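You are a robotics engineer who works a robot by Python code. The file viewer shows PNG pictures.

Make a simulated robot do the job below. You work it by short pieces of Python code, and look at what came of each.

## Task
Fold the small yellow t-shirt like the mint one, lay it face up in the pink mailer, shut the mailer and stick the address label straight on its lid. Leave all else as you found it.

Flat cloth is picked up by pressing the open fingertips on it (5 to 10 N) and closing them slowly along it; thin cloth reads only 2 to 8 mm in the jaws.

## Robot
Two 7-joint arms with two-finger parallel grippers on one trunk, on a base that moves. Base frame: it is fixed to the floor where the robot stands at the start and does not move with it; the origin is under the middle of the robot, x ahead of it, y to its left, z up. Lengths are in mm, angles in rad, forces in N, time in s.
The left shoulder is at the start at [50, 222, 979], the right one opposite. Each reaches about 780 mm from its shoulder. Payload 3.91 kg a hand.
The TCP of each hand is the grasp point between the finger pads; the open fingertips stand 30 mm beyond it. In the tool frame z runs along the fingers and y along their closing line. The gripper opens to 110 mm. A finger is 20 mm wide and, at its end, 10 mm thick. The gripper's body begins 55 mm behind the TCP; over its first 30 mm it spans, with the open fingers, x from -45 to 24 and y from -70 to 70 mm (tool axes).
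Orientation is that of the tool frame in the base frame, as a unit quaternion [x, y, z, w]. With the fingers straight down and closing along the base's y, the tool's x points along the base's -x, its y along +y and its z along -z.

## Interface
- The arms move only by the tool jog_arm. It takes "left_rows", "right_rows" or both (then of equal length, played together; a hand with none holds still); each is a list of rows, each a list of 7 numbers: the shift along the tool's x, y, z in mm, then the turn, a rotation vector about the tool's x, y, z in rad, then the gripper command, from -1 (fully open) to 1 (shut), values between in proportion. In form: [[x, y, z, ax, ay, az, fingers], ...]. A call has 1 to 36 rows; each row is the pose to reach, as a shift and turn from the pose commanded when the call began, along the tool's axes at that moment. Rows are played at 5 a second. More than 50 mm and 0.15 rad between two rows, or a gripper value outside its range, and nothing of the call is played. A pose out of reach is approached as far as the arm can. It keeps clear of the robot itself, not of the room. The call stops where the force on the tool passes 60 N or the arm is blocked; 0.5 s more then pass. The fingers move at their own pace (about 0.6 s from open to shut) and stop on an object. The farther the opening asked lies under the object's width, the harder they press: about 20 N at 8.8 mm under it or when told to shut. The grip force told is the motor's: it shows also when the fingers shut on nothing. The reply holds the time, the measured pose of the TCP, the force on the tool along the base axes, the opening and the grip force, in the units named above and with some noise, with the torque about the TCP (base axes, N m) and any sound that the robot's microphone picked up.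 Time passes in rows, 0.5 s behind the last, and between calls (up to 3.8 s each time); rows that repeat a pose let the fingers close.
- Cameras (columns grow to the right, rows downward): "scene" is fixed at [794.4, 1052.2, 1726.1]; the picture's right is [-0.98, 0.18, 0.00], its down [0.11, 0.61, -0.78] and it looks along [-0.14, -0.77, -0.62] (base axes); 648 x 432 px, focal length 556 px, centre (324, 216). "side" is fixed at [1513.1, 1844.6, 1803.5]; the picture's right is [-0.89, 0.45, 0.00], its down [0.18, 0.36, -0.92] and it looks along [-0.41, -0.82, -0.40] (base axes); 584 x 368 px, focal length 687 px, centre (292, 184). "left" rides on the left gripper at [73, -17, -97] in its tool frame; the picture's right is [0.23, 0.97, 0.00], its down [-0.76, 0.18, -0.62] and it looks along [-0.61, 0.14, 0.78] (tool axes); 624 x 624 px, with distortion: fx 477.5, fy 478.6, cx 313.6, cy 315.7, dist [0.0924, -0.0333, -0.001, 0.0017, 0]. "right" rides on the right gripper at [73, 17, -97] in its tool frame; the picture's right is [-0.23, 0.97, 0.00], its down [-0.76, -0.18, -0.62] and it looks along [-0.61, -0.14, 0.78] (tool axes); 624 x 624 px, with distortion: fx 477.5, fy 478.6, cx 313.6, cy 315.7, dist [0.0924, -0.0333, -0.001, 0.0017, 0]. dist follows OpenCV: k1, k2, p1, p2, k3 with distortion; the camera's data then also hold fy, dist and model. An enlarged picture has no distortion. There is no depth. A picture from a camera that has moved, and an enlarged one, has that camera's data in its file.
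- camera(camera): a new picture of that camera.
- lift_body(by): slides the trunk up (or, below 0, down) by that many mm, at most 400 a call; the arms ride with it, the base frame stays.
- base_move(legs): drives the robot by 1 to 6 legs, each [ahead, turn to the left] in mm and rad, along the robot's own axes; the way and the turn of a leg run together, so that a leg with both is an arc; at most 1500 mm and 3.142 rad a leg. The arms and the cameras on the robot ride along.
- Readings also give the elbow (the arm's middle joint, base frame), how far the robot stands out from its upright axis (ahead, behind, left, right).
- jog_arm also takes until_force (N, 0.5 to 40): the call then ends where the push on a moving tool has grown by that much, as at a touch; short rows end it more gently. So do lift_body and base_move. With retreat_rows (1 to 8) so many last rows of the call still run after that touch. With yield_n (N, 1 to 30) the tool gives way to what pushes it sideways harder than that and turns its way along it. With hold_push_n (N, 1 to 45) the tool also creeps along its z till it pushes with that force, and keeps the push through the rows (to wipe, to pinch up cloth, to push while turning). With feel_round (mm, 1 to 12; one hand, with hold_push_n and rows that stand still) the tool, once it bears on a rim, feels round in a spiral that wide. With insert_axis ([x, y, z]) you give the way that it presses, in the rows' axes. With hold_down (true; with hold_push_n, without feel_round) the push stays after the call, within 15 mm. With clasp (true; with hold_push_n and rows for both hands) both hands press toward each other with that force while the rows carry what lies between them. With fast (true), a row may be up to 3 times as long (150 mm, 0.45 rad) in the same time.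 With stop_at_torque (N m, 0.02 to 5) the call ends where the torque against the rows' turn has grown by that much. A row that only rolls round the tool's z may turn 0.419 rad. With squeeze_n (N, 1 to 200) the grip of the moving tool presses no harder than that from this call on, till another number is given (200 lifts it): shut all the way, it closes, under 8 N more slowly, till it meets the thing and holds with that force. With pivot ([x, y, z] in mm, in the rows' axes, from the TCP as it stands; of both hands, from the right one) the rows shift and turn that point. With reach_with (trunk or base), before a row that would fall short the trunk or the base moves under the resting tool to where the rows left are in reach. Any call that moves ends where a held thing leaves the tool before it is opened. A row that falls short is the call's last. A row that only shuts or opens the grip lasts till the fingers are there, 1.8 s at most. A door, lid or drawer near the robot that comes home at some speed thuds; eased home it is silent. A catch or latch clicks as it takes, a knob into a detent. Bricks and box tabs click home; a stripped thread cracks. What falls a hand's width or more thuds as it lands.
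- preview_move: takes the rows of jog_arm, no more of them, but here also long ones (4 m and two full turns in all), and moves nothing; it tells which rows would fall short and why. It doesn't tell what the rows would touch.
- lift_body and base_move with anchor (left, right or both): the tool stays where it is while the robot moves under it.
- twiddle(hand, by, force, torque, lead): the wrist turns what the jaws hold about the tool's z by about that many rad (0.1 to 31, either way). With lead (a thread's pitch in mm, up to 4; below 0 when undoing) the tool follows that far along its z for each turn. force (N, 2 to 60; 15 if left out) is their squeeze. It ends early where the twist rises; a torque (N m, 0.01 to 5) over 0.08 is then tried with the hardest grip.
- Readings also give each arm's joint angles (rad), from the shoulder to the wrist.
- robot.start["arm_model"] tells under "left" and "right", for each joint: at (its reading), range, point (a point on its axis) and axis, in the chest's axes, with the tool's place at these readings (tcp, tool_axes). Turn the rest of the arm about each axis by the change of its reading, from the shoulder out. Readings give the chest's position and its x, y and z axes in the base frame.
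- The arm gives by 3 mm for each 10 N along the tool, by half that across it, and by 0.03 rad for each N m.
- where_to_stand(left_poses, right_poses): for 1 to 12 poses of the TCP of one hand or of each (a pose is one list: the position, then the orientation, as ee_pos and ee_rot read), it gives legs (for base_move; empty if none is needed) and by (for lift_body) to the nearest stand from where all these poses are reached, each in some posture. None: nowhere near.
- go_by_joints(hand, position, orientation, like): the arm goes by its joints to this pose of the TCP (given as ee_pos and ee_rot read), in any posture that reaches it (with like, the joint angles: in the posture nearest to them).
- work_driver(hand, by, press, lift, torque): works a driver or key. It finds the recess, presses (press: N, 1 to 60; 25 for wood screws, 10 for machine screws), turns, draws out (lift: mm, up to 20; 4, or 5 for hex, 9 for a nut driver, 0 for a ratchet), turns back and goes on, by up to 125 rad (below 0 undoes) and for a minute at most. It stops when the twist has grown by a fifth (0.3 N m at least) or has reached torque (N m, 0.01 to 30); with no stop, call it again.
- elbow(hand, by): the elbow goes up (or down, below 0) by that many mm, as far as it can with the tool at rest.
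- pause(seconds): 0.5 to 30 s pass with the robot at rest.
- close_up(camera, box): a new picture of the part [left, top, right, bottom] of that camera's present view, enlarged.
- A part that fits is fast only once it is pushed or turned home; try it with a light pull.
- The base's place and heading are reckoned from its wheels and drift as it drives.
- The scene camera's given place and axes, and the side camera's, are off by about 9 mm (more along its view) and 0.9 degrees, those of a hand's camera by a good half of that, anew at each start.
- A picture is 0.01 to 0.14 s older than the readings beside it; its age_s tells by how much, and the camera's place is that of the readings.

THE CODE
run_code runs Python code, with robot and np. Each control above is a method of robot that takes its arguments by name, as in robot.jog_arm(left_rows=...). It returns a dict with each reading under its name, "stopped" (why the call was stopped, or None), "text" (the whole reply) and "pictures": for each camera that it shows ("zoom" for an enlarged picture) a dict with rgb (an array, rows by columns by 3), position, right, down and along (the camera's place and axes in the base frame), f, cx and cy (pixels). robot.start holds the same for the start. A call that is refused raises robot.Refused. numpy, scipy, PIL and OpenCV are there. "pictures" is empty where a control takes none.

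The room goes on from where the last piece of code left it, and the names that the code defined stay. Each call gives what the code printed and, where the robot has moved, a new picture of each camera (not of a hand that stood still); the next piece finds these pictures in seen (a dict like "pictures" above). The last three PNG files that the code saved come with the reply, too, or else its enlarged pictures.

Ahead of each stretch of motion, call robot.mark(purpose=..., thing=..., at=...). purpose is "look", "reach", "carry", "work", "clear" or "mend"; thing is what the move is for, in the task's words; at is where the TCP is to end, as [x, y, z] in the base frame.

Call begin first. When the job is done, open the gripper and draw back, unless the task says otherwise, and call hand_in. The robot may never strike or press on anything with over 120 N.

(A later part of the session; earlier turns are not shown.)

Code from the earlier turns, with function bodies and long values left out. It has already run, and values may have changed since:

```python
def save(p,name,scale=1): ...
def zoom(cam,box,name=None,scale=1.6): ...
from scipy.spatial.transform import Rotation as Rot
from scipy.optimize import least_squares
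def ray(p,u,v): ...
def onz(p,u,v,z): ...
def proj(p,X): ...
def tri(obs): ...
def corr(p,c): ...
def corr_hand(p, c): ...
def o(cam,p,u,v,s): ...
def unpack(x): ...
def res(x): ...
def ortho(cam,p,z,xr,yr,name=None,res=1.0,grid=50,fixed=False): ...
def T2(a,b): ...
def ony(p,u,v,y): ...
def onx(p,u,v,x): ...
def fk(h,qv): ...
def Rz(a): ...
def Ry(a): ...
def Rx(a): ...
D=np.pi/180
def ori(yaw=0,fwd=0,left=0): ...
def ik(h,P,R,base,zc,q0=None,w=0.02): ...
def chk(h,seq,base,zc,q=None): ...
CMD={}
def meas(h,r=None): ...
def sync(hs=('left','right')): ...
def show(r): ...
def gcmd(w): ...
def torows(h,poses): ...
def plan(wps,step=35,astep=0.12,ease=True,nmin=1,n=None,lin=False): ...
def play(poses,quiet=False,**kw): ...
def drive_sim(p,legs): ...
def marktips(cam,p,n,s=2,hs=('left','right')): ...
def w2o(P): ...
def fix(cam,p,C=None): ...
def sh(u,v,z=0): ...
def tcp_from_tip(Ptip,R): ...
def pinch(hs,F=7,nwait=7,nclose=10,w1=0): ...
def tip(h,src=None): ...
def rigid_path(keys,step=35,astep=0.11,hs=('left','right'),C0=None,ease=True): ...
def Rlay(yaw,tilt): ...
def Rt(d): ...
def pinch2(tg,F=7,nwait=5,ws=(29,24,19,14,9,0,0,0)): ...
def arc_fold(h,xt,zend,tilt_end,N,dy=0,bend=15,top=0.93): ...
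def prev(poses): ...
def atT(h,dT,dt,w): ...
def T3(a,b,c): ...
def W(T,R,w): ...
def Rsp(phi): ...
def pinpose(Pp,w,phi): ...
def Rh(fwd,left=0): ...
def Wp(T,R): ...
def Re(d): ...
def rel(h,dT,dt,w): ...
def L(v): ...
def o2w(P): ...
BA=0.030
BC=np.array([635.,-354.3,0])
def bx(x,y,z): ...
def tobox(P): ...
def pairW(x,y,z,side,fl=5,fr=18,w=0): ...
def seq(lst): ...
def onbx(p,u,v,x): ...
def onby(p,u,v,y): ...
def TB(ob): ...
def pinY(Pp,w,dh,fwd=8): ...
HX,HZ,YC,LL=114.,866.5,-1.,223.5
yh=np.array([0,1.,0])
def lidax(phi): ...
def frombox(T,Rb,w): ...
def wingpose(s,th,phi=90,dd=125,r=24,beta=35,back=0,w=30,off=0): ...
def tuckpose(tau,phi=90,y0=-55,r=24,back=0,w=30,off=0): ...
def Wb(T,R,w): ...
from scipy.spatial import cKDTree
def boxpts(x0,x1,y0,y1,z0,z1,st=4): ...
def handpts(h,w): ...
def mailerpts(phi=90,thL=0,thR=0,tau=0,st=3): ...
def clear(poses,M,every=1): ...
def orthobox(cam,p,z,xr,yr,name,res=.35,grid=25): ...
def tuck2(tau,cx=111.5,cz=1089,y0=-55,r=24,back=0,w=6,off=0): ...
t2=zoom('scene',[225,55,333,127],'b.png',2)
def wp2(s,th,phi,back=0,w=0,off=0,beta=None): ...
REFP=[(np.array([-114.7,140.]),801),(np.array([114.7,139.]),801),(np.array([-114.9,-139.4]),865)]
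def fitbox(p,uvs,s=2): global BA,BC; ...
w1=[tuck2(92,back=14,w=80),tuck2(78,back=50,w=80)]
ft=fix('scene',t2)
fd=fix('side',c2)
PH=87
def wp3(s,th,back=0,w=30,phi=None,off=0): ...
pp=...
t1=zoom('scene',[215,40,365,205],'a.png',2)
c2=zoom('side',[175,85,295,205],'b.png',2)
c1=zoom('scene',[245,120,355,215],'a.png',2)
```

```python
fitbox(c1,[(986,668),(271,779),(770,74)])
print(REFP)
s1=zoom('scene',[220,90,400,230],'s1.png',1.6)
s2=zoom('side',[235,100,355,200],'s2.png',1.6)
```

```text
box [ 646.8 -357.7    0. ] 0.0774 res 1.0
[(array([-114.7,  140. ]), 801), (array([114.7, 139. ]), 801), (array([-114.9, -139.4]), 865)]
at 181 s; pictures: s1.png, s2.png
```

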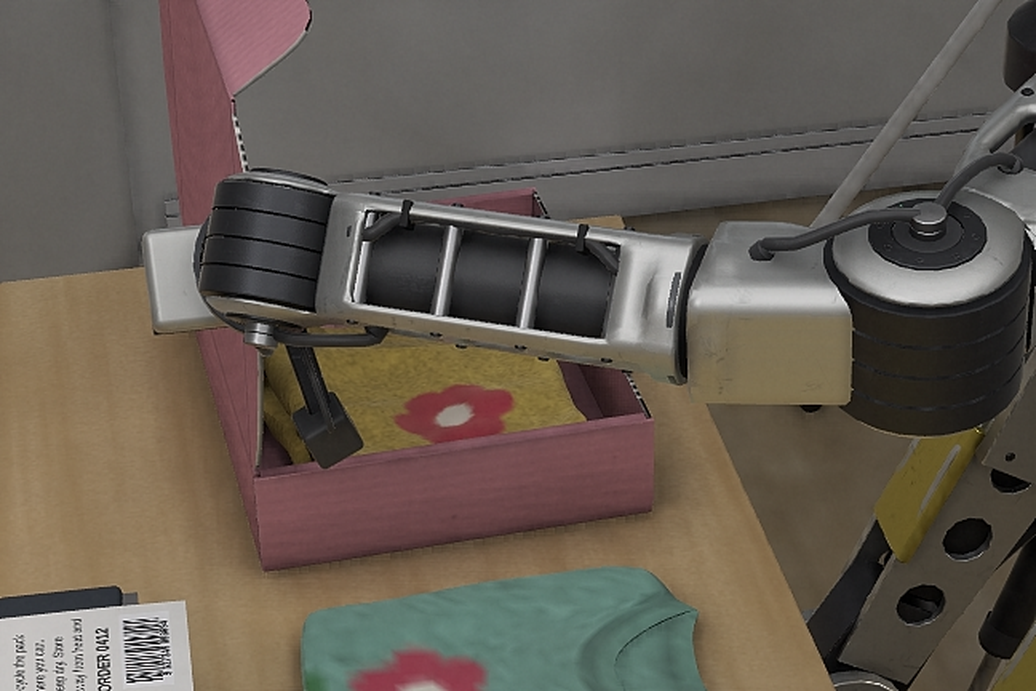

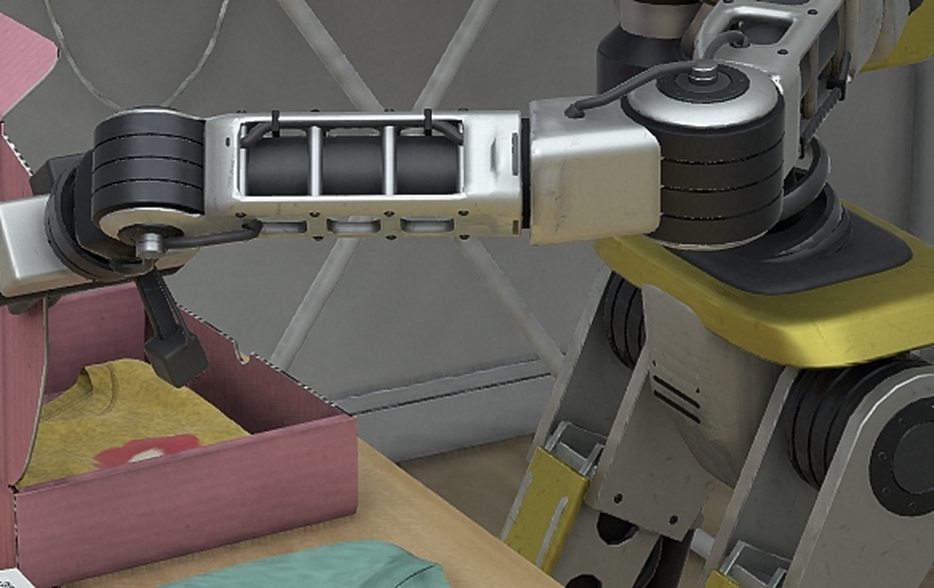

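```python
for h in('left','right'):
    P,R=meas(h); print(h,'tip box',tobox(P+R@[0,0,30]).round(1),'axes',(Rz(-BA)@R).round(2).tolist())
print(TB([(fix('scene',t1),451/2,364/2),(fix('side',c2),468/2,217/2)]))
print(TB([(fix('scene',t1),378/2,163/2),(fix('side',c2),281/2,103/2)]))
pl=robot.camera(camera='left')['pictures']['left']; save(pl,'l.png',1.4)
pr=robot.camera(camera='right')['pictures']['right']; save(pr,'r.png',1.4)
ps=robot.camera(camera='scene')['pictures']['scene']; save(ps,'s.png',1.8)
```

```text
left tip box [109.5 152.4 991.3] axes [[0.03, 1.0, -0.04], [0.57, -0.05, -0.82], [-0.82, 0.0, -0.57]]
right tip box [ 105.  -191.3 1021.6] axes [[0.03, -1.0, 0.03], [-0.53, 0.01, 0.85], [-0.85, -0.04, -0.53]]
(array([ 105.6,  126.1, 1090. ]), [0.5, 0.5])
(array([ 106.1, -125.7, 1089.5]), [0.9, 0.9])
at 181 s; pictures: l.png, r.png, s.png
```

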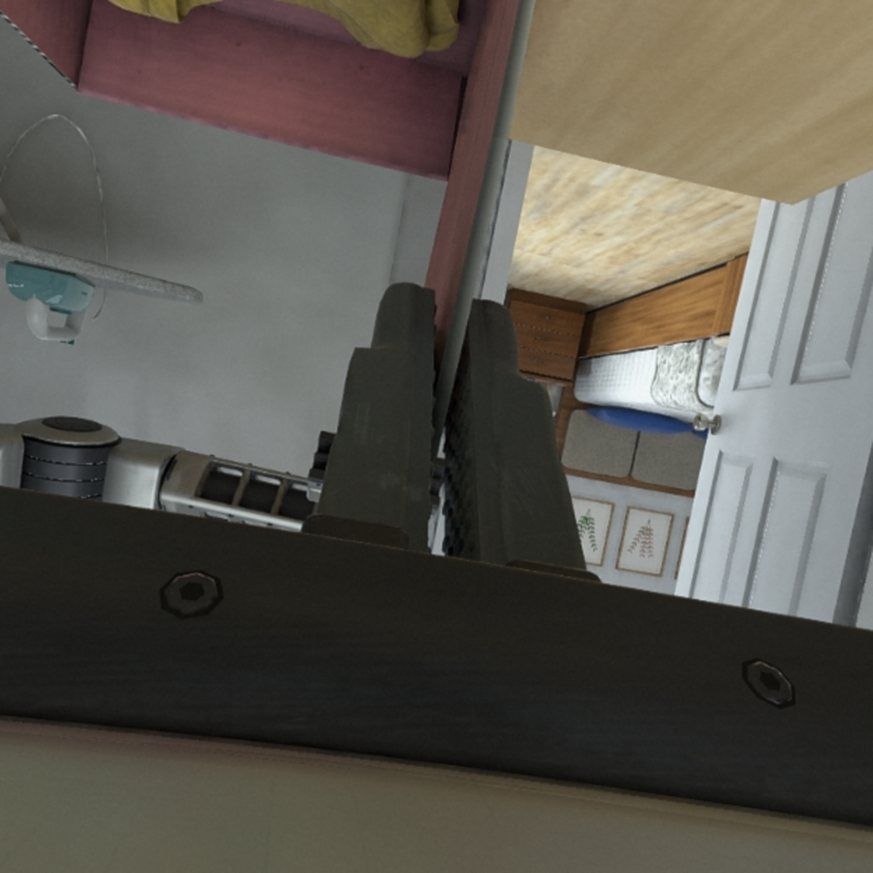

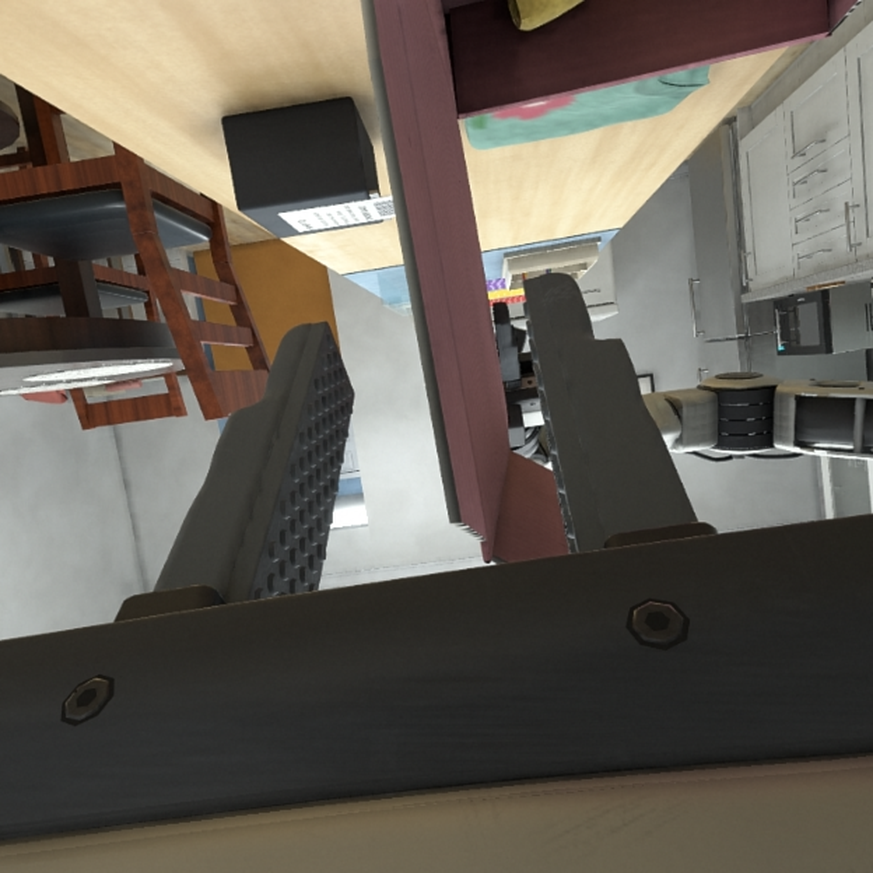

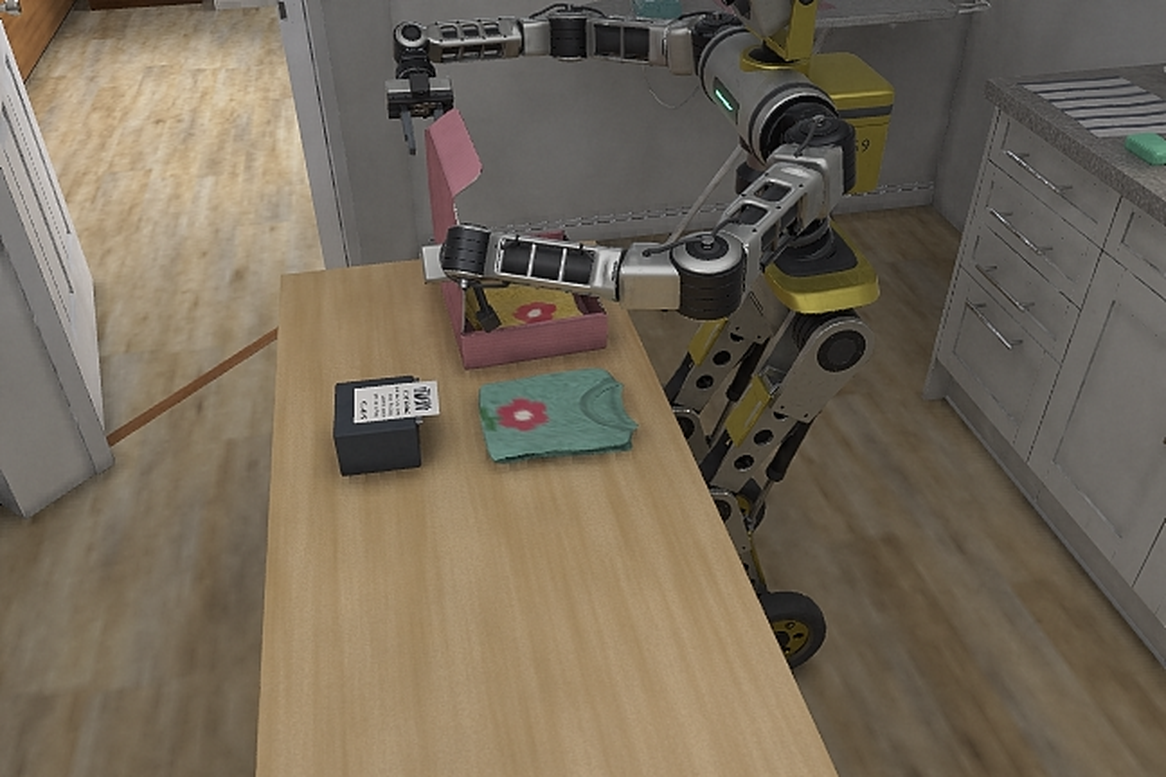

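```python
PH=88
def wpL(th,back=0,w=7,off=0,k=None):
    k=min(1,th/60) if k is None else k
    return wingpose(1,th,PH,125+6*k,24,35-3*k,back,w,off)
def wpR(th,back=0,w=7,off=0): return wp3(-1,th,back,w,None,off)
print(CMD['left'][0],wpL(0)[0],Rot.from_matrix(CMD['left'][1].T@wpL(0)[1]).as_rotvec()/D)
pa=plan({'right':[wpR(0,15,26),wpR(0,0,16)]},step=14)
prev(pa); clear(pa,mailerpts(PH,0,0,50))
ths=np.arange(5,111,5)
pb={'left':[wpL(t) for t in ths],'right':[wpR(t) for t in ths]}
prev({h:[pa['right'][-1] if h=='right' else wpL(0)]+pb[h] for h in pb})
clear(pb,lambda i:mailerpts(PH,ths[i],ths[i],50))
for t in (95,100,105,110):
    A=[wpL(t),wpR(t)]; X=[]
    for (P,R,w),h in zip(A,('left','right')):
        X.append(P+np.vstack(handpts(h,w))@R.T)
    print(t,cKDTree(X[0]).query(X[1])[0].min().round(1))
```

```text
[ 743.4 -172.5 1008.5] [ 741.8 -172.2 1008.6] [-3.4  0.3 -0.1]
rows 4 every row is in reach
right {('fing', 'wingR'): (8.0, 3), ('fing', 'lid'): (20.3, 3), ('body', 'wingR'): (30.4, 3)}
rows 23 every row is in reach
left {('fing', 'lid'): (13.1, 21), ('fing', 'wingL'): (3.5, 7), ('body', 'wingL'): (23.3, 0)}
right {('fing', 'lid'): (13.0, 21), ('fing', 'wingR'): (3.5, 21), ('body', 'wingR'): (30.4, 0)}
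95 114.2
100 76.8
105 32.2
110 4.0
at 181 s; pictures: scene, side
```

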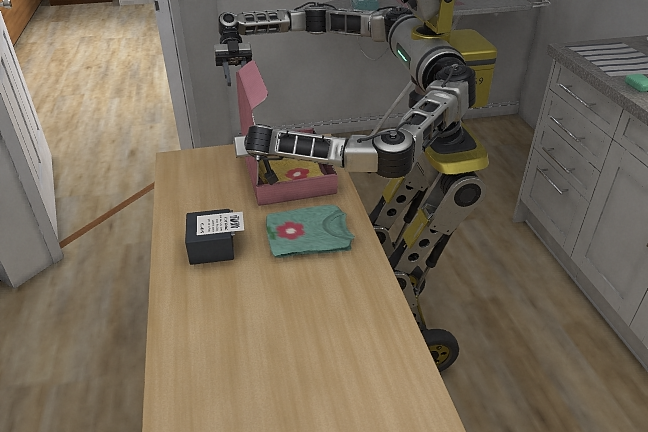

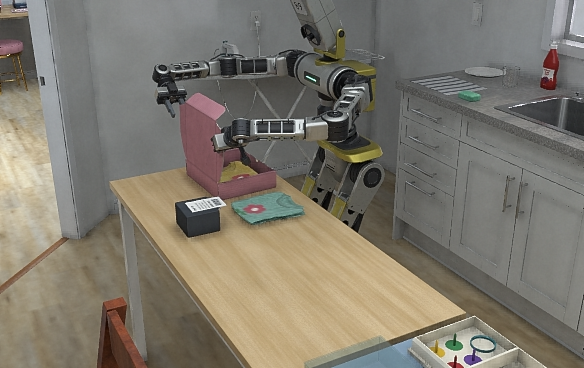

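```python
pa=plan({'right':[wpR(0,15,26),wpR(0,0,16)]},step=14)
pa['right']+= [wpR(0,0,6.5),wpR(0,0,6.5)]
robot.mark(purpose='reach',thing='right wing of the mailer lid',at=[float(v) for v in wpR(0)[0]])
r=play(pa)
```

```text
t 183.0 stopped: None
left [ 743.5 -172.8 1008.4] F [ 2.1 -0.2  0.6] w 5.1 gf 0.2 q [1.39, 0.81, -1.42, 1.31, 2.35, -1.15, -1.27]
right [ 769.8 -529.8 1014.7] F [-0.1  0.8 -1.2] w 6.6 gf 0.0 q [1.37, 0.76, -1.34, 0.99, 2.4, -1.42, -1.51]
  | left_mean force: [2.18, -0.2, 0.61]
  | right_mean force: [-0.24, 0.72, -1.03]
  | right joints allow a turn about the tool's z of: [4.712, -1.571]
  | robot x, y, heading: [213.5, -326.7, 0.009]
  | chest position: [213.1, -328.5, 1158.8]
at 183 s; pictures: scene, right, side
```

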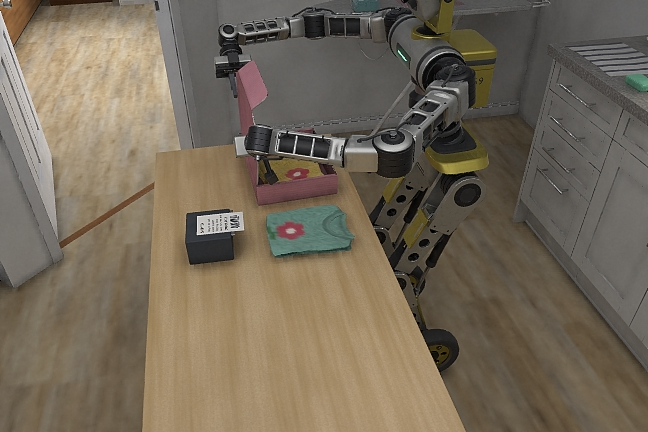

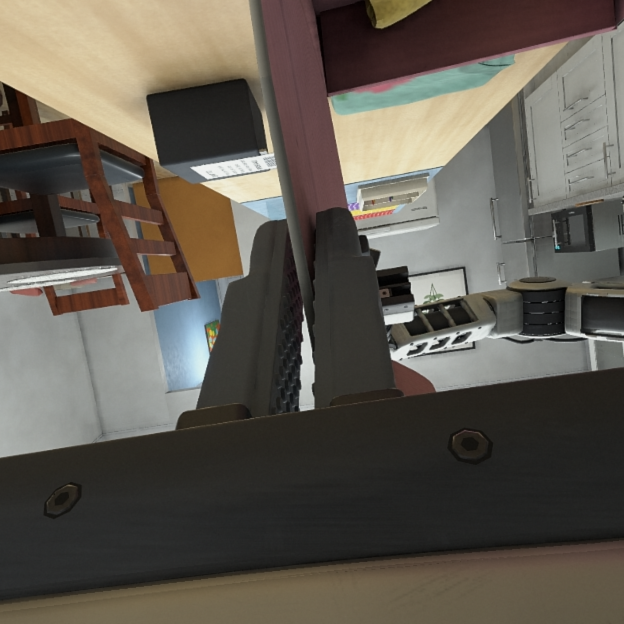

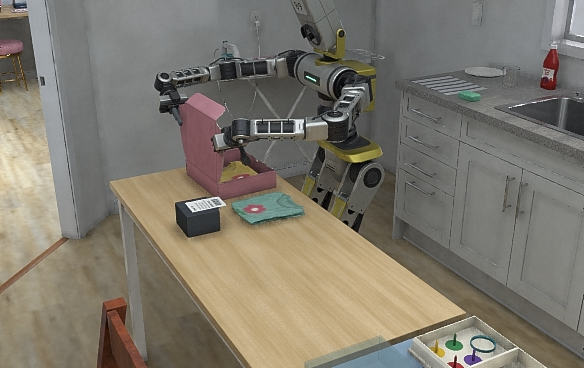

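```python
def playc(poses,tries=4,**kw):
    "play; go on from the nearest row if a harmless 'held thing left' stop ends the call"
    hs=list(poses)
    for k in range(tries):
        r=play(poses,quiet=True,**kw)
        if not r['stopped'] or 'left the tool' not in str(r['stopped']): break
        print('stop:',r['stopped'])
        h=hs[0]; P,R=CMD[h]
        dist=[np.linalg.norm(P-p)+100*Rot.from_matrix(R.T@q).magnitude() for p,q,_ in poses[h]]
        i=int(np.argmin(dist))+1
        if i>=len(dist): i=len(dist)-1
        poses={h:poses[h][i:] for h in hs}
    return show(r)
ths=[2,6,11,17,23,29,35,41,47,52,55]
pb={'left':[wpL(t,w=6) for t in ths],'right':[wpR(t,w=6.5) for t in ths]}
robot.mark(purpose='work',thing='fold in the wings of the mailer lid',at=[float(v) for v in wpL(104)[0]])
r=playc(pb)
s1=zoom('scene',[200,30,380,220],'s1.png',1.5)
```

```text
t 185.6 stopped: None
left [ 702.7 -194.7 1011.6] F [ 1.9  3.1 -1.4] w 6.3 gf 1.7 q [1.4, 1.03, -1.57, 2.18, 0.59, -0.75, 1.01]
right [ 726.3 -511.9 1014.8] F [ 1.4 -4.1 -1. ] w 7.8 gf 2.7 q [1.52, 1.19, -1.68, 2.03, 1.1, -0.43, 0.43]
  | left joints allow a turn about the tool's z of: [4.887, -3.316]
  | right joints allow a turn about the tool's z of: [2.793, -4.538]
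  | robot x, y, heading: [213.5, -326.7, 0.009]
  | chest position: [213.1, -328.5, 1160.1]
at 186 s; pictures: scene, right, left, side, s1.png
```

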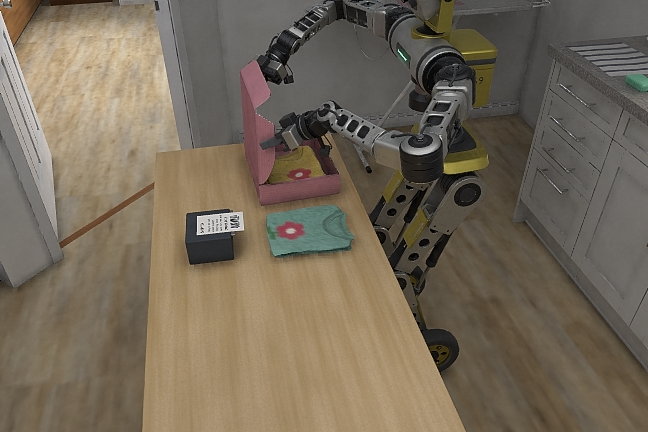

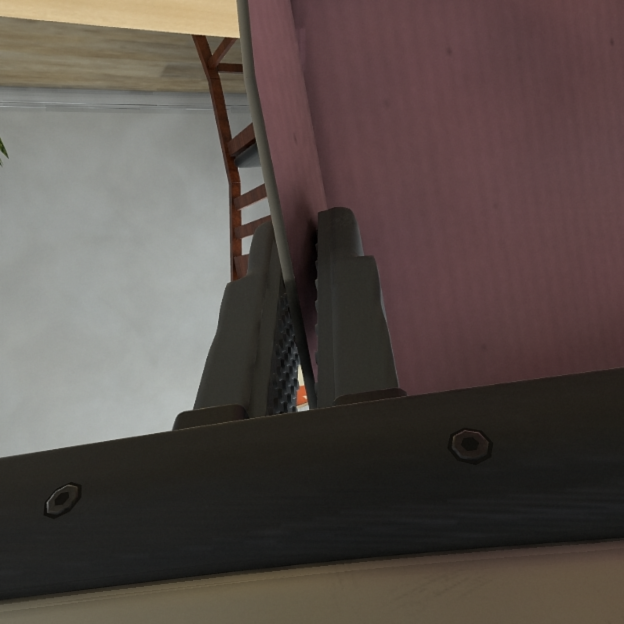

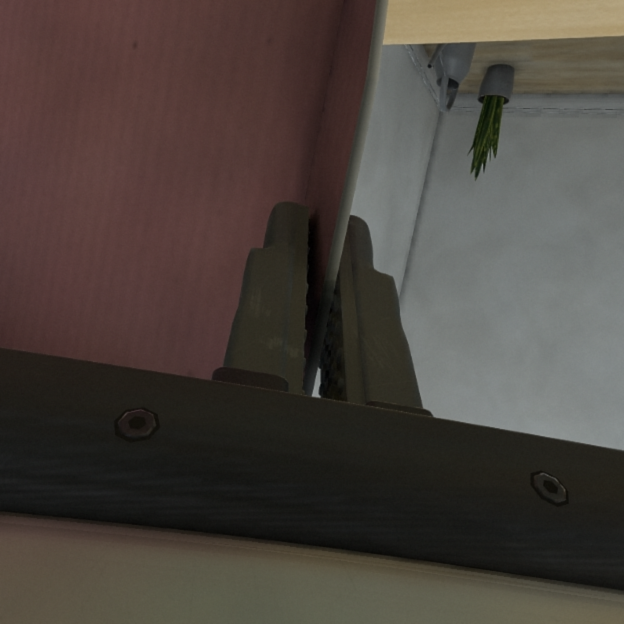

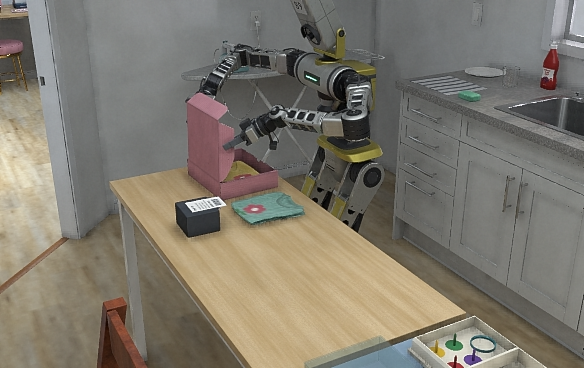

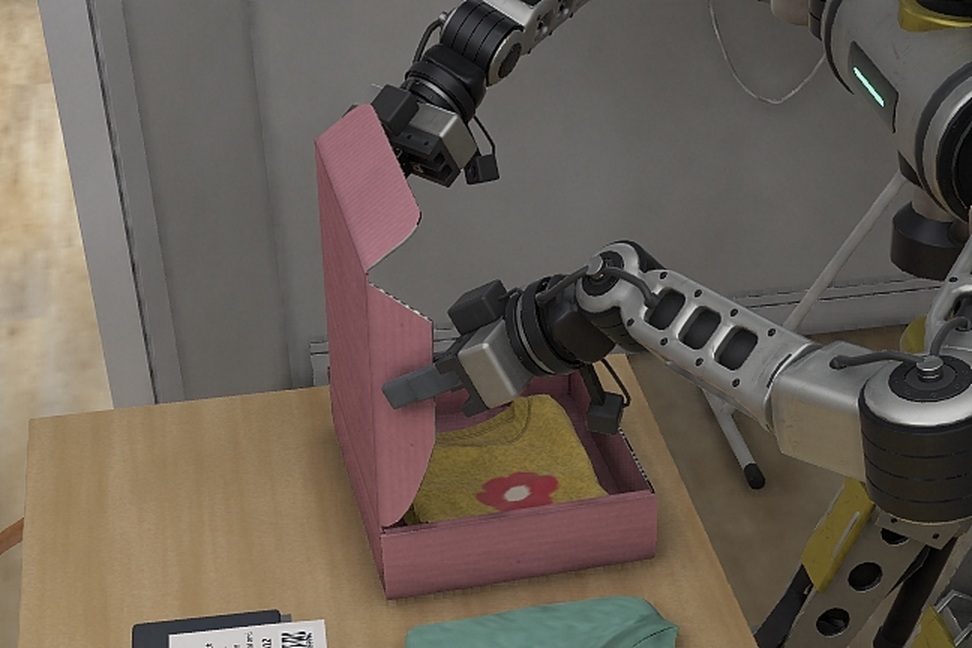

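```python
ths=[58,63,69,75,81,87,93,98,102,104]
pb={'left':[wpL(t,w=6) for t in ths],'right':[wpR(t,w=6.5) for t in ths]}
if prev(pb):
    r=playc(pb)
s1=zoom('scene',[200,30,380,220],'s1.png',1.5)
```

```text
rows 10 every row is in reach
t 188.0 stopped: None
left [ 698.7 -236.2 1012. ] F [ 1.4  1.9 -0.5] w 6.0 gf 1.7 q [1.31, 0.42, -1.5, 2.05, 0.3, -1.9, 1.69]
right [ 716.2 -471.3 1014.3] F [ 0.1 -3.4 -0.3] w 7.2 gf 1.2 q [1.34, 0.72, -1.5, 2.16, 0.34, -1.61, 1.58]
  | left joints allow a turn about the tool's z of: [5.585, -2.269]
  | right joints allow a turn about the tool's z of: [2.618, -5.411]
  | robot x, y, heading: [213.5, -326.7, 0.009]
  | chest position: [213.0, -328.3, 1160.2]
at 188 s; pictures: scene, right, left, side, s1.png
```

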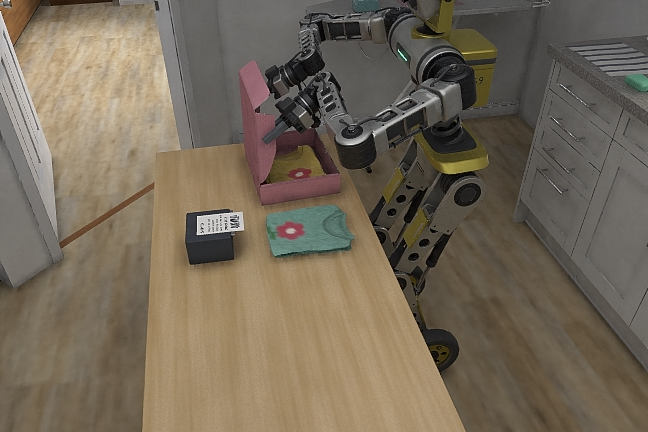

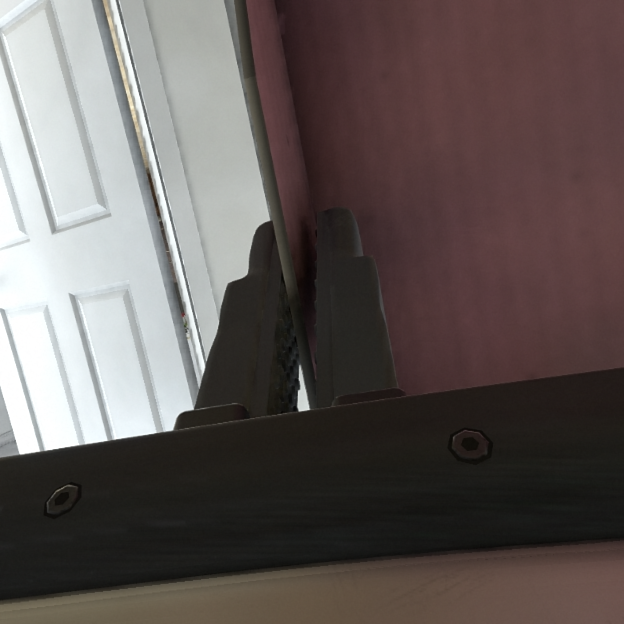

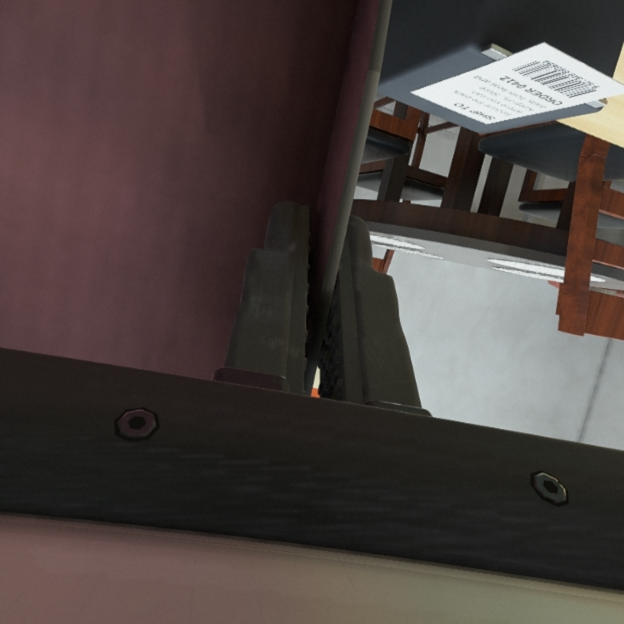

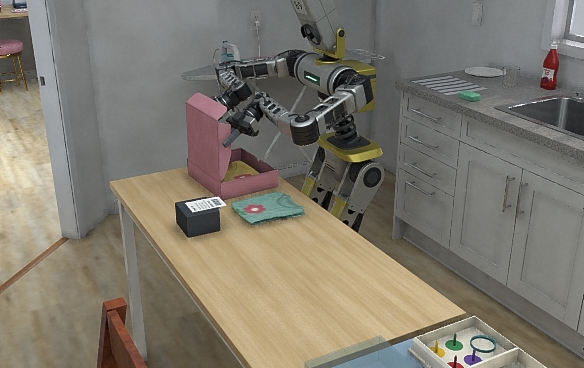

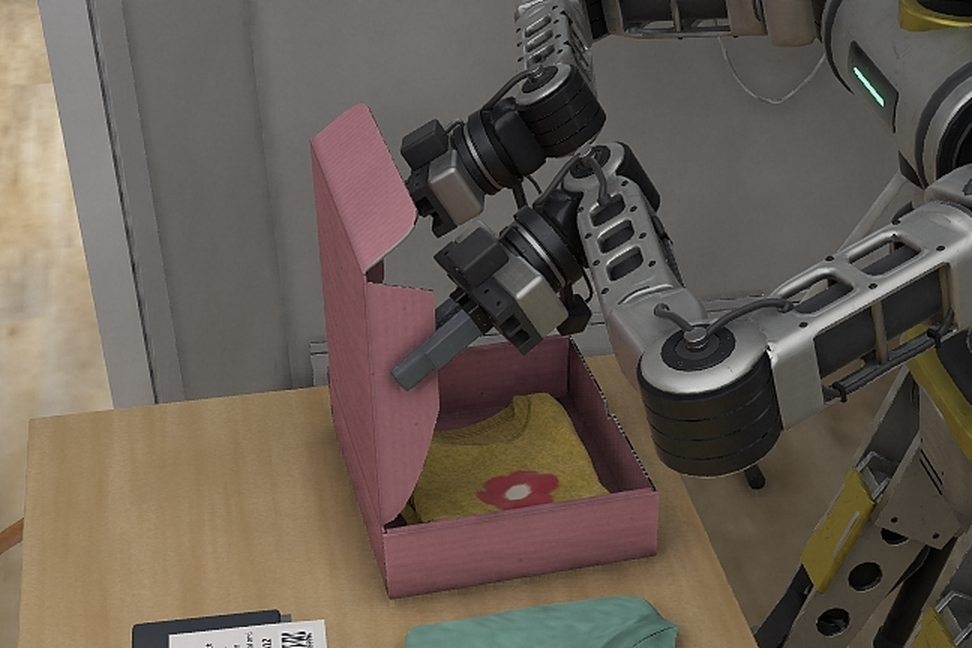

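```python
ths=[101,96,89,82,75,68,62,57]
pb={'left':[wpL(t,w=6,k=1) for t in ths]+[wpL(53,0,18,k=1),wpL(50,3,30,k=1),wpL(49,6,36,k=1)],
    'right':[wpR(t,w=6.5) for t in ths]+[wpR(53,0,18),wpR(50,3,30),wpR(49,6,36)]}
robot.mark(purpose='reach',thing='outer faces of the lid wings',at=[float(v) for v in pb['left'][-1][0]])
if prev(pb):
    r=playc(pb)
s1=zoom('scene',[200,30,380,220],'s1.png',2)
s2=zoom('side',[165,80,295,210],'s2.png',2)
```

```text
rows 11 every row is in reach
t 190.7 stopped: None
left [ 701.6 -188.7 1014.8] F [ 0.8 -2.6 -0.4] w 35.4 gf 0.2 q [1.44, 1.08, -1.6, 2.15, 0.74, -0.61, 0.82]
right [ 727.5 -518.9 1017.5] F [ 1.2  1.8 -1.6] w 36.0 gf 0.0 q [1.62, 1.2, -1.79, 1.96, 1.54, -0.37, -0.04]
  | left joints allow a turn about the tool's z of: [4.887, -3.491]
  | right joints allow a turn about the tool's z of: [2.967, -2.967]
  | robot x, y, heading: [213.5, -326.7, 0.009]
  | chest position: [213.1, -328.5, 1161.0]
at 191 s; pictures: scene, right, left, side, s1.png, s2.png
```

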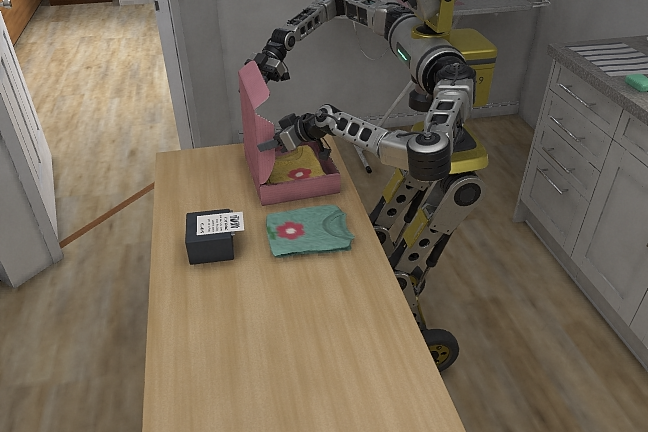

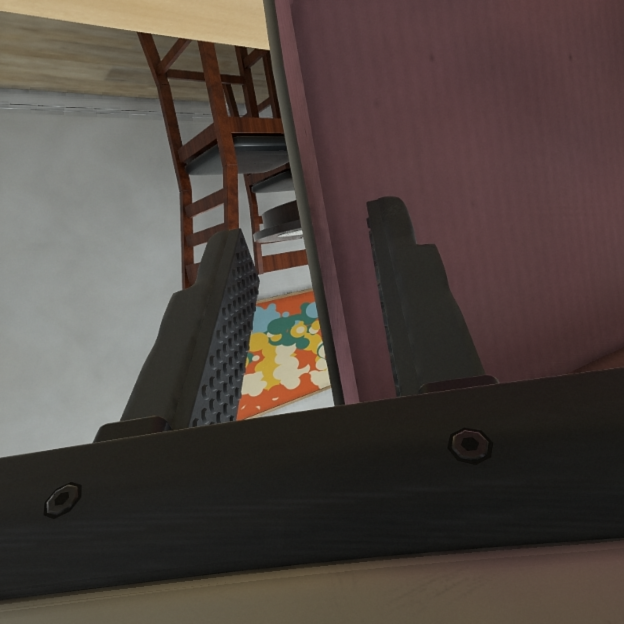

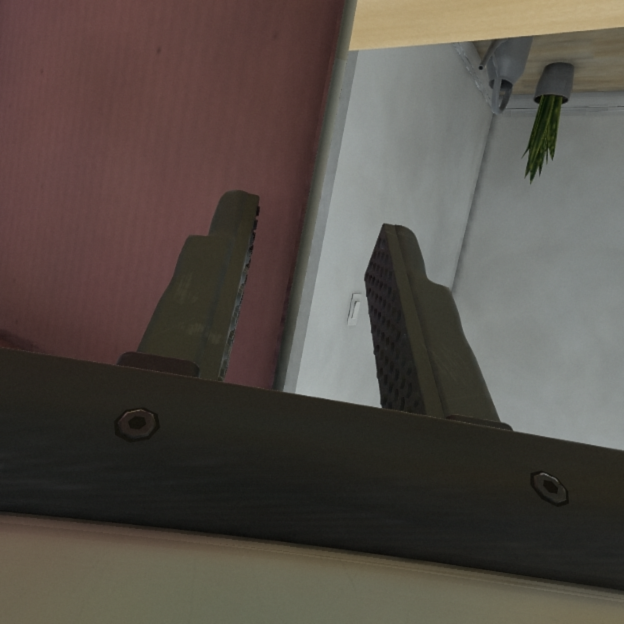

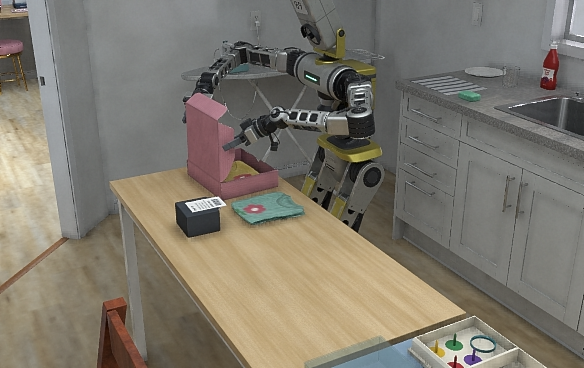

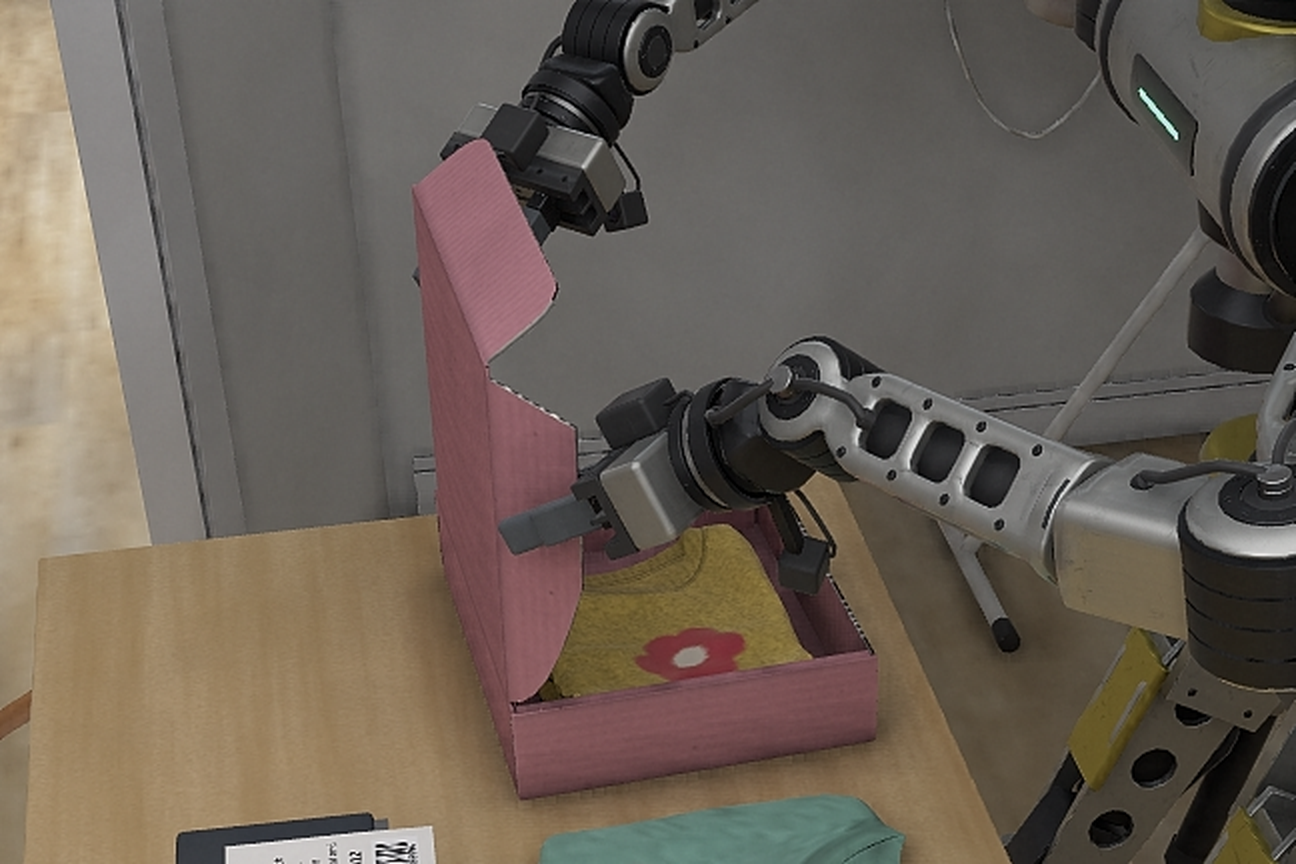

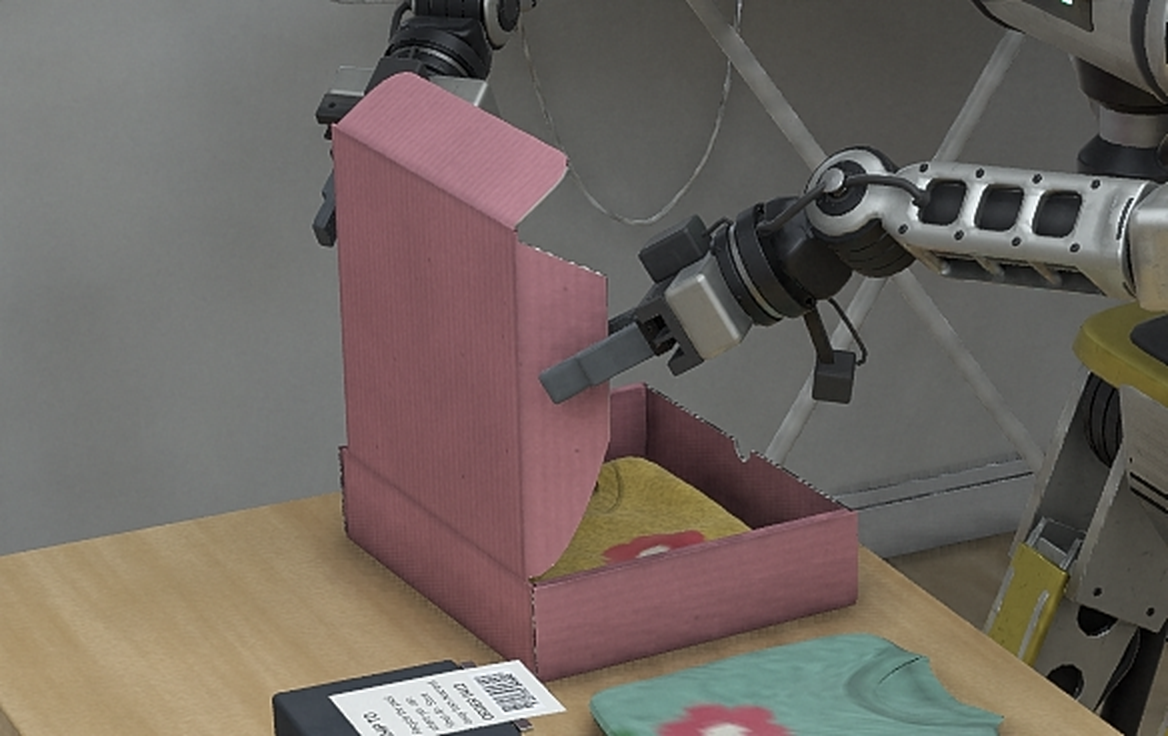

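```python
c1=zoom('scene',[245,120,355,215],'c1.png',2)
S,Sd=fix('scene',s1),fix('side',s2)
print('tuck L',TB([(S,486/2,366/2),(Sd,514/2,231/2)]))
print('tuck R',TB([(S,413/2,189/2),(Sd,333/2,126/2)]))
print('wingL crease top',TB([(S,489/2,379/2),(Sd,518/2,241/2)]))
print('wingL corner',TB([(S,577/2,427/2),(Sd,607/2,278/2)]))
print('FLb',TB([(S,875/2,740/2),(Sd,858/2,603/2)]))
print('FLt',TB([(S,877/2,653/2),(Sd,858/2,511/2)]))
print('BLb',TB([(S,520/2,799/2),(Sd,537/2,684/2)]))
print(c1['rgb'].shape)
```

```text
tuck L (array([ 101.3,  129.1, 1088.4]), [0.2, 0.2])
tuck R (array([ 106.6, -124.5, 1088.4]), [0.6, 0.6])
wingL crease top (array([ 101. ,  133.9, 1083.2]), [0.1, 0.1])
wingL corner (array([  58. ,  161.9, 1061.2]), [0.6, 0.6])
FLb (array([-122.8,  140.9,  802. ]), [0.3, 0.3])
FLt (array([-124.5,  138.2,  865.2]), [1.0, 1.0])
BLb (array([105.6, 140.3, 799.7]), [0.0, 0.0])
(432, 648, 3)
at 191 s; pictures: c1.png
```

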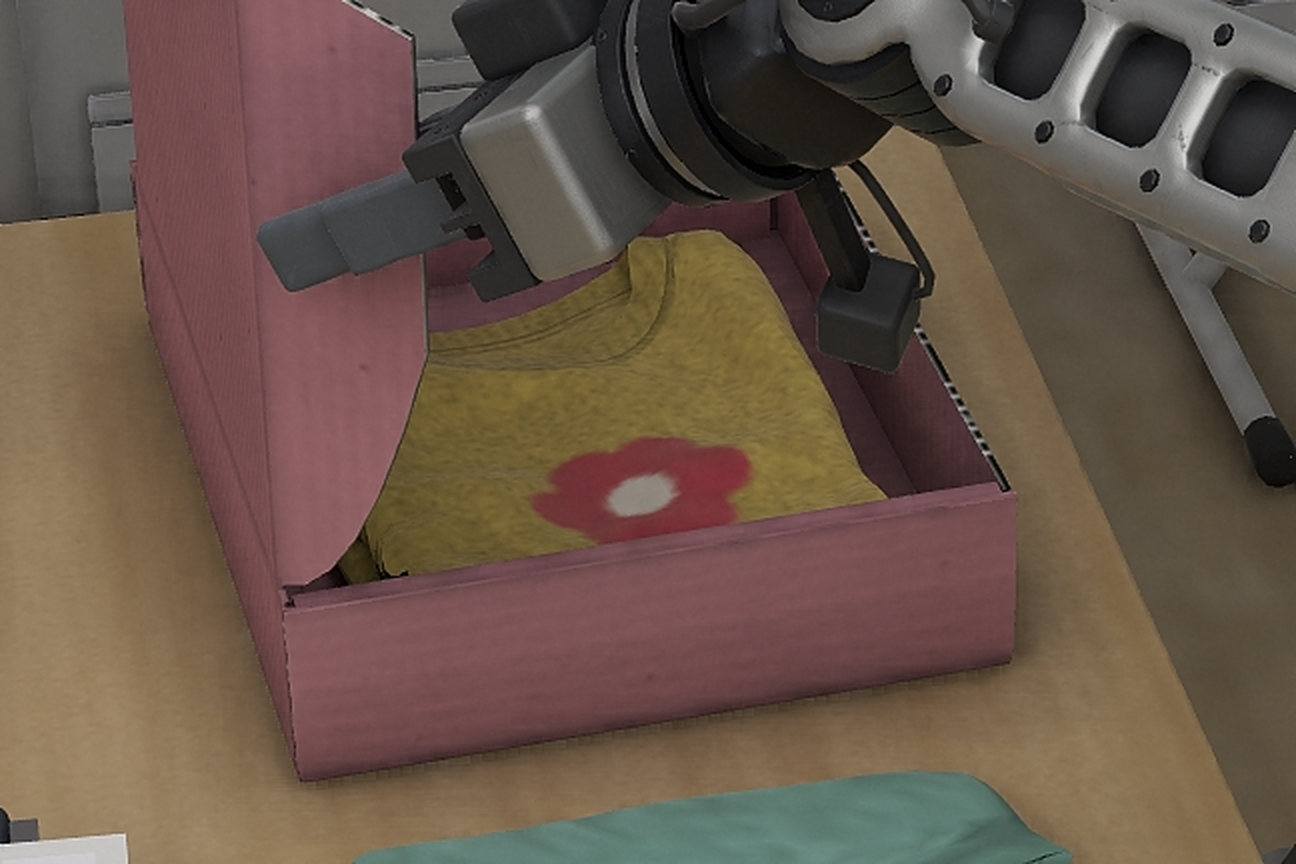

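```python
def MP(name,phi):
    d,m=lidax(phi); H=np.array([HX,0,HZ])
    return {'FLb':[-114.7,140,801],'BLb':[114.7,139,801],'FRt':[-114.9,-139.4,865],'FLt':[-115.5,139,865],'BRb':[114.7,-141,801],
            'tL':H+d*LL+[0,126,0],'tR':H+d*LL+[0,-125.7,0]}[name]
def fitall(obs,phi0=None,setit=True):
    global BC,BA,PH
    def f(v):
        e=[]
        for p,n,u,vv in obs:
            X=np.r_[v[:2],0]+Rz(v[2])@np.array(MP(n,v[3]),float); o,d=ray(p,u/2,vv/2); w_=X-o; e+=list(w_-d*(w_@d))
        return np.r_[e,0.001*(v[3]-(phi0 or PH))]
    s=least_squares(f,[BC[0],BC[1],BA,phi0 or PH]); e=np.linalg.norm(s.fun[:-1].reshape(-1,3),axis=1)
    print('fit',s.x.round(4).tolist(),dict(zip([o[1]+str(i) for i,o in enumerate(obs)],e.round(1).tolist())))
    if setit: BC=np.r_[s.x[:2],0]; BA=s.x[2]; PH=s.x[3]
C1=fix('scene',c1)
fitall([(C1,'FLb',1012,661),(C1,'BLb',301,781),(C1,'BRb',148,318),(Sd,'FRt',645,384),(Sd,'FLb',858,603),(S,'tL',486,366),(Sd,'tL',514,231),(S,'tR',413,189),(Sd,'tR',333,126)])
print('wingL crease top',TB([(S,489/2,379/2),(Sd,518/2,241/2)]))
print('wingL corner',TB([(S,577/2,427/2),(Sd,607/2,278/2)]))
for h in('left','right'):
    P,R=meas(h); print(h,'tip box',tobox(P+R@[0,0,30]).round(1))
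```

```text
fit [640.8045, -356.5041, 0.0989, 89.0811] {'FLb0': 0.1, 'BLb1': 0.3, 'BRb2': 2.2, 'FRt3': 0.9, 'FLb4': 0.4, 'tL5': 0.8, 'tL6': 1.4, 'tR7': 1.0, 'tR8': 0.8}
wingL crease top (array([ 109.7,  129.9, 1083.2]), [0.1, 0.1])
wingL corner (array([  67.3,  158.8, 1061.2]), [0.6, 0.6])
left tip box [ 96.4 143.8 999.6]
right tip box [  90.2 -153.9 1002.2]
at 191 s; pictures: none, as the robot has not moved
```

```python
def Rhand(s,th,beta=32,phi=89):
    d,m=lidax(phi); t=th*D
    u=s*yh*np.cos(t)+m*np.sin(t); z=-(u*np.cos(beta*D)+d*np.sin(beta*D)); y=yh*np.sin(t)-s*m*np.cos(t)
    return np.stack([np.cross(y,z),y,z],1)
def press(s,th,thh,phi,dd=172,r=36,gap=0,w=36,beta=32):
    "outer fingertip's top edge on the wing's outer face"
    d,m=lidax(phi); t=th*D; u=s*yh*np.cos(t)+m*np.sin(t); n=s*yh*np.sin(t)-m*np.cos(t)
    R=Rhand(s,thh,beta); C=np.array([-10,s*(w/2+5),0])
    cs=np.array([[x,s*(w/2+y),0] for x in(-10,10) for y in(0,10)])-C
    sup=np.max(-(cs@R.T)@n)
    X=np.array([HX,YC+s*130,HZ])+d*dd+u*r+n*(1.5+sup+gap)
    return frombox(X-R@C,R,w)
SG={'left':1,'right':-1}
pa=plan({h:[press(s,55,38,PH,158,34,12),press(s,55,26,PH,gap=6)] for h,s in SG.items()},step=16,astep=.1)
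seq=[(55,23,2),(60,20,0),(67,17,0),(74,13,0),(81,9,0),(88,6,0),(94,3,0),(99,1,0),(103,0,0)]
pp={h:pa[h]+[press(s,a,b,PH,gap=g) for a,b,g in seq] for h,s in SG.items()}
prev(pp); na=len(pa['left'])
clear(pa,mailerpts(PH,55,55,50))
phs=np.linspace(PH,20,18)[1:]
pd_={h:[press(s,103,0,f) for f in phs] for h,s in SG.items()}
prev({h:pp[h]+pd_[h] for h in pp})
clear(pd_,lambda i:mailerpts(phs[i],100,100,50))
print(pd_['left'][-1][0],pd_['right'][-1][0])
```

```text
rows 14 every row is in reach
left {('fing', 'lid'): (30.2, 0), ('fing', 'wingL'): (7.6, 4), ('body', 'wingL'): (36.9, 0)}
right {('fing', 'lid'): (34.7, 0), ('fing', 'wingR'): (7.6, 4)}
rows 31 every row is in reach
left {('fing', 'lid'): (26.3, 15), ('fing', 'wingL'): (0.2, 12), ('fing', 'tuck'): (32.1, 16), ('fing', 'walls'): (8.3, 16)}
right {('fing', 'lid'): (24.7, 14), ('fing', 'wingR'): (0.2, 12), ('fing', 'tuck'): (31.3, 16), ('fing', 'walls'): (8.4, 16)}
[ 543.2 -211.9  899. ] [ 573.7 -519.4  899. ]
at 191 s; pictures: scene, side
```

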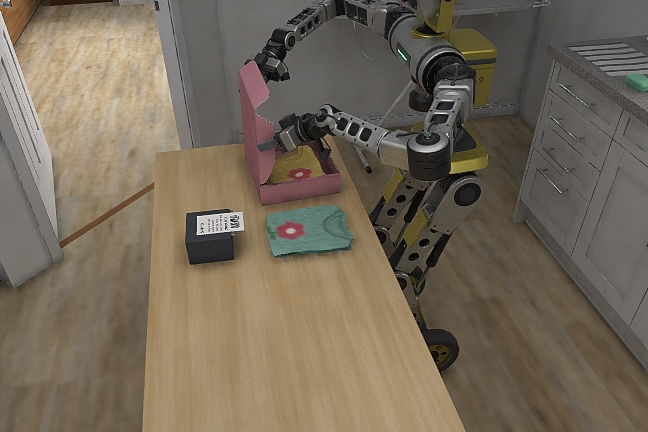

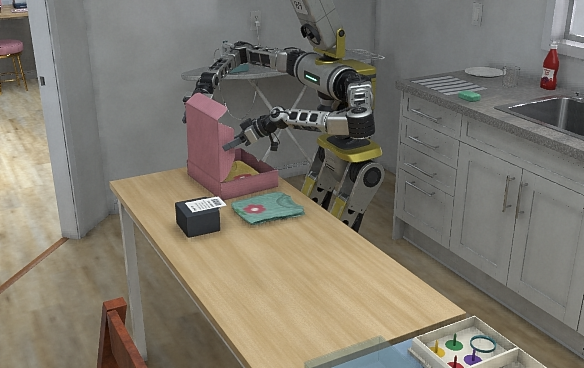

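```python
robot.mark(purpose='work',thing='press in the wings of the mailer lid',at=[float(v) for v in pp['left'][-1][0]])
r=playc(pp)
s1=zoom('scene',[200,30,380,220],'s1.png',2)
s2=zoom('side',[165,80,295,210],'s2.png',2)
```

```text
t 193.9 stopped: None
left [ 679.5 -187.8 1046.1] F [-3.  21.   0.7] w 38.4 gf 5.7 q [1.49, 1.04, -1.51, 1.76, 2.34, -0.89, -1.05]
right [ 712.  -517.7 1044.8] F [  2.2 -22.    0.7] w 38.7 gf 4.8 q [1.47, 0.97, -1.47, 1.4, 2.48, -1.26, -1.37]
  | left joints allow a turn about the tool's z of: [2.094, -4.363]
  | right joints allow a turn about the tool's z of: [4.538, -1.745]
  | robot x, y, heading: [213.5, -326.7, 0.009]
  | chest position: [212.8, -328.3, 1159.5]
at 194 s; pictures: scene, right, left, side, s1.png, s2.png
```

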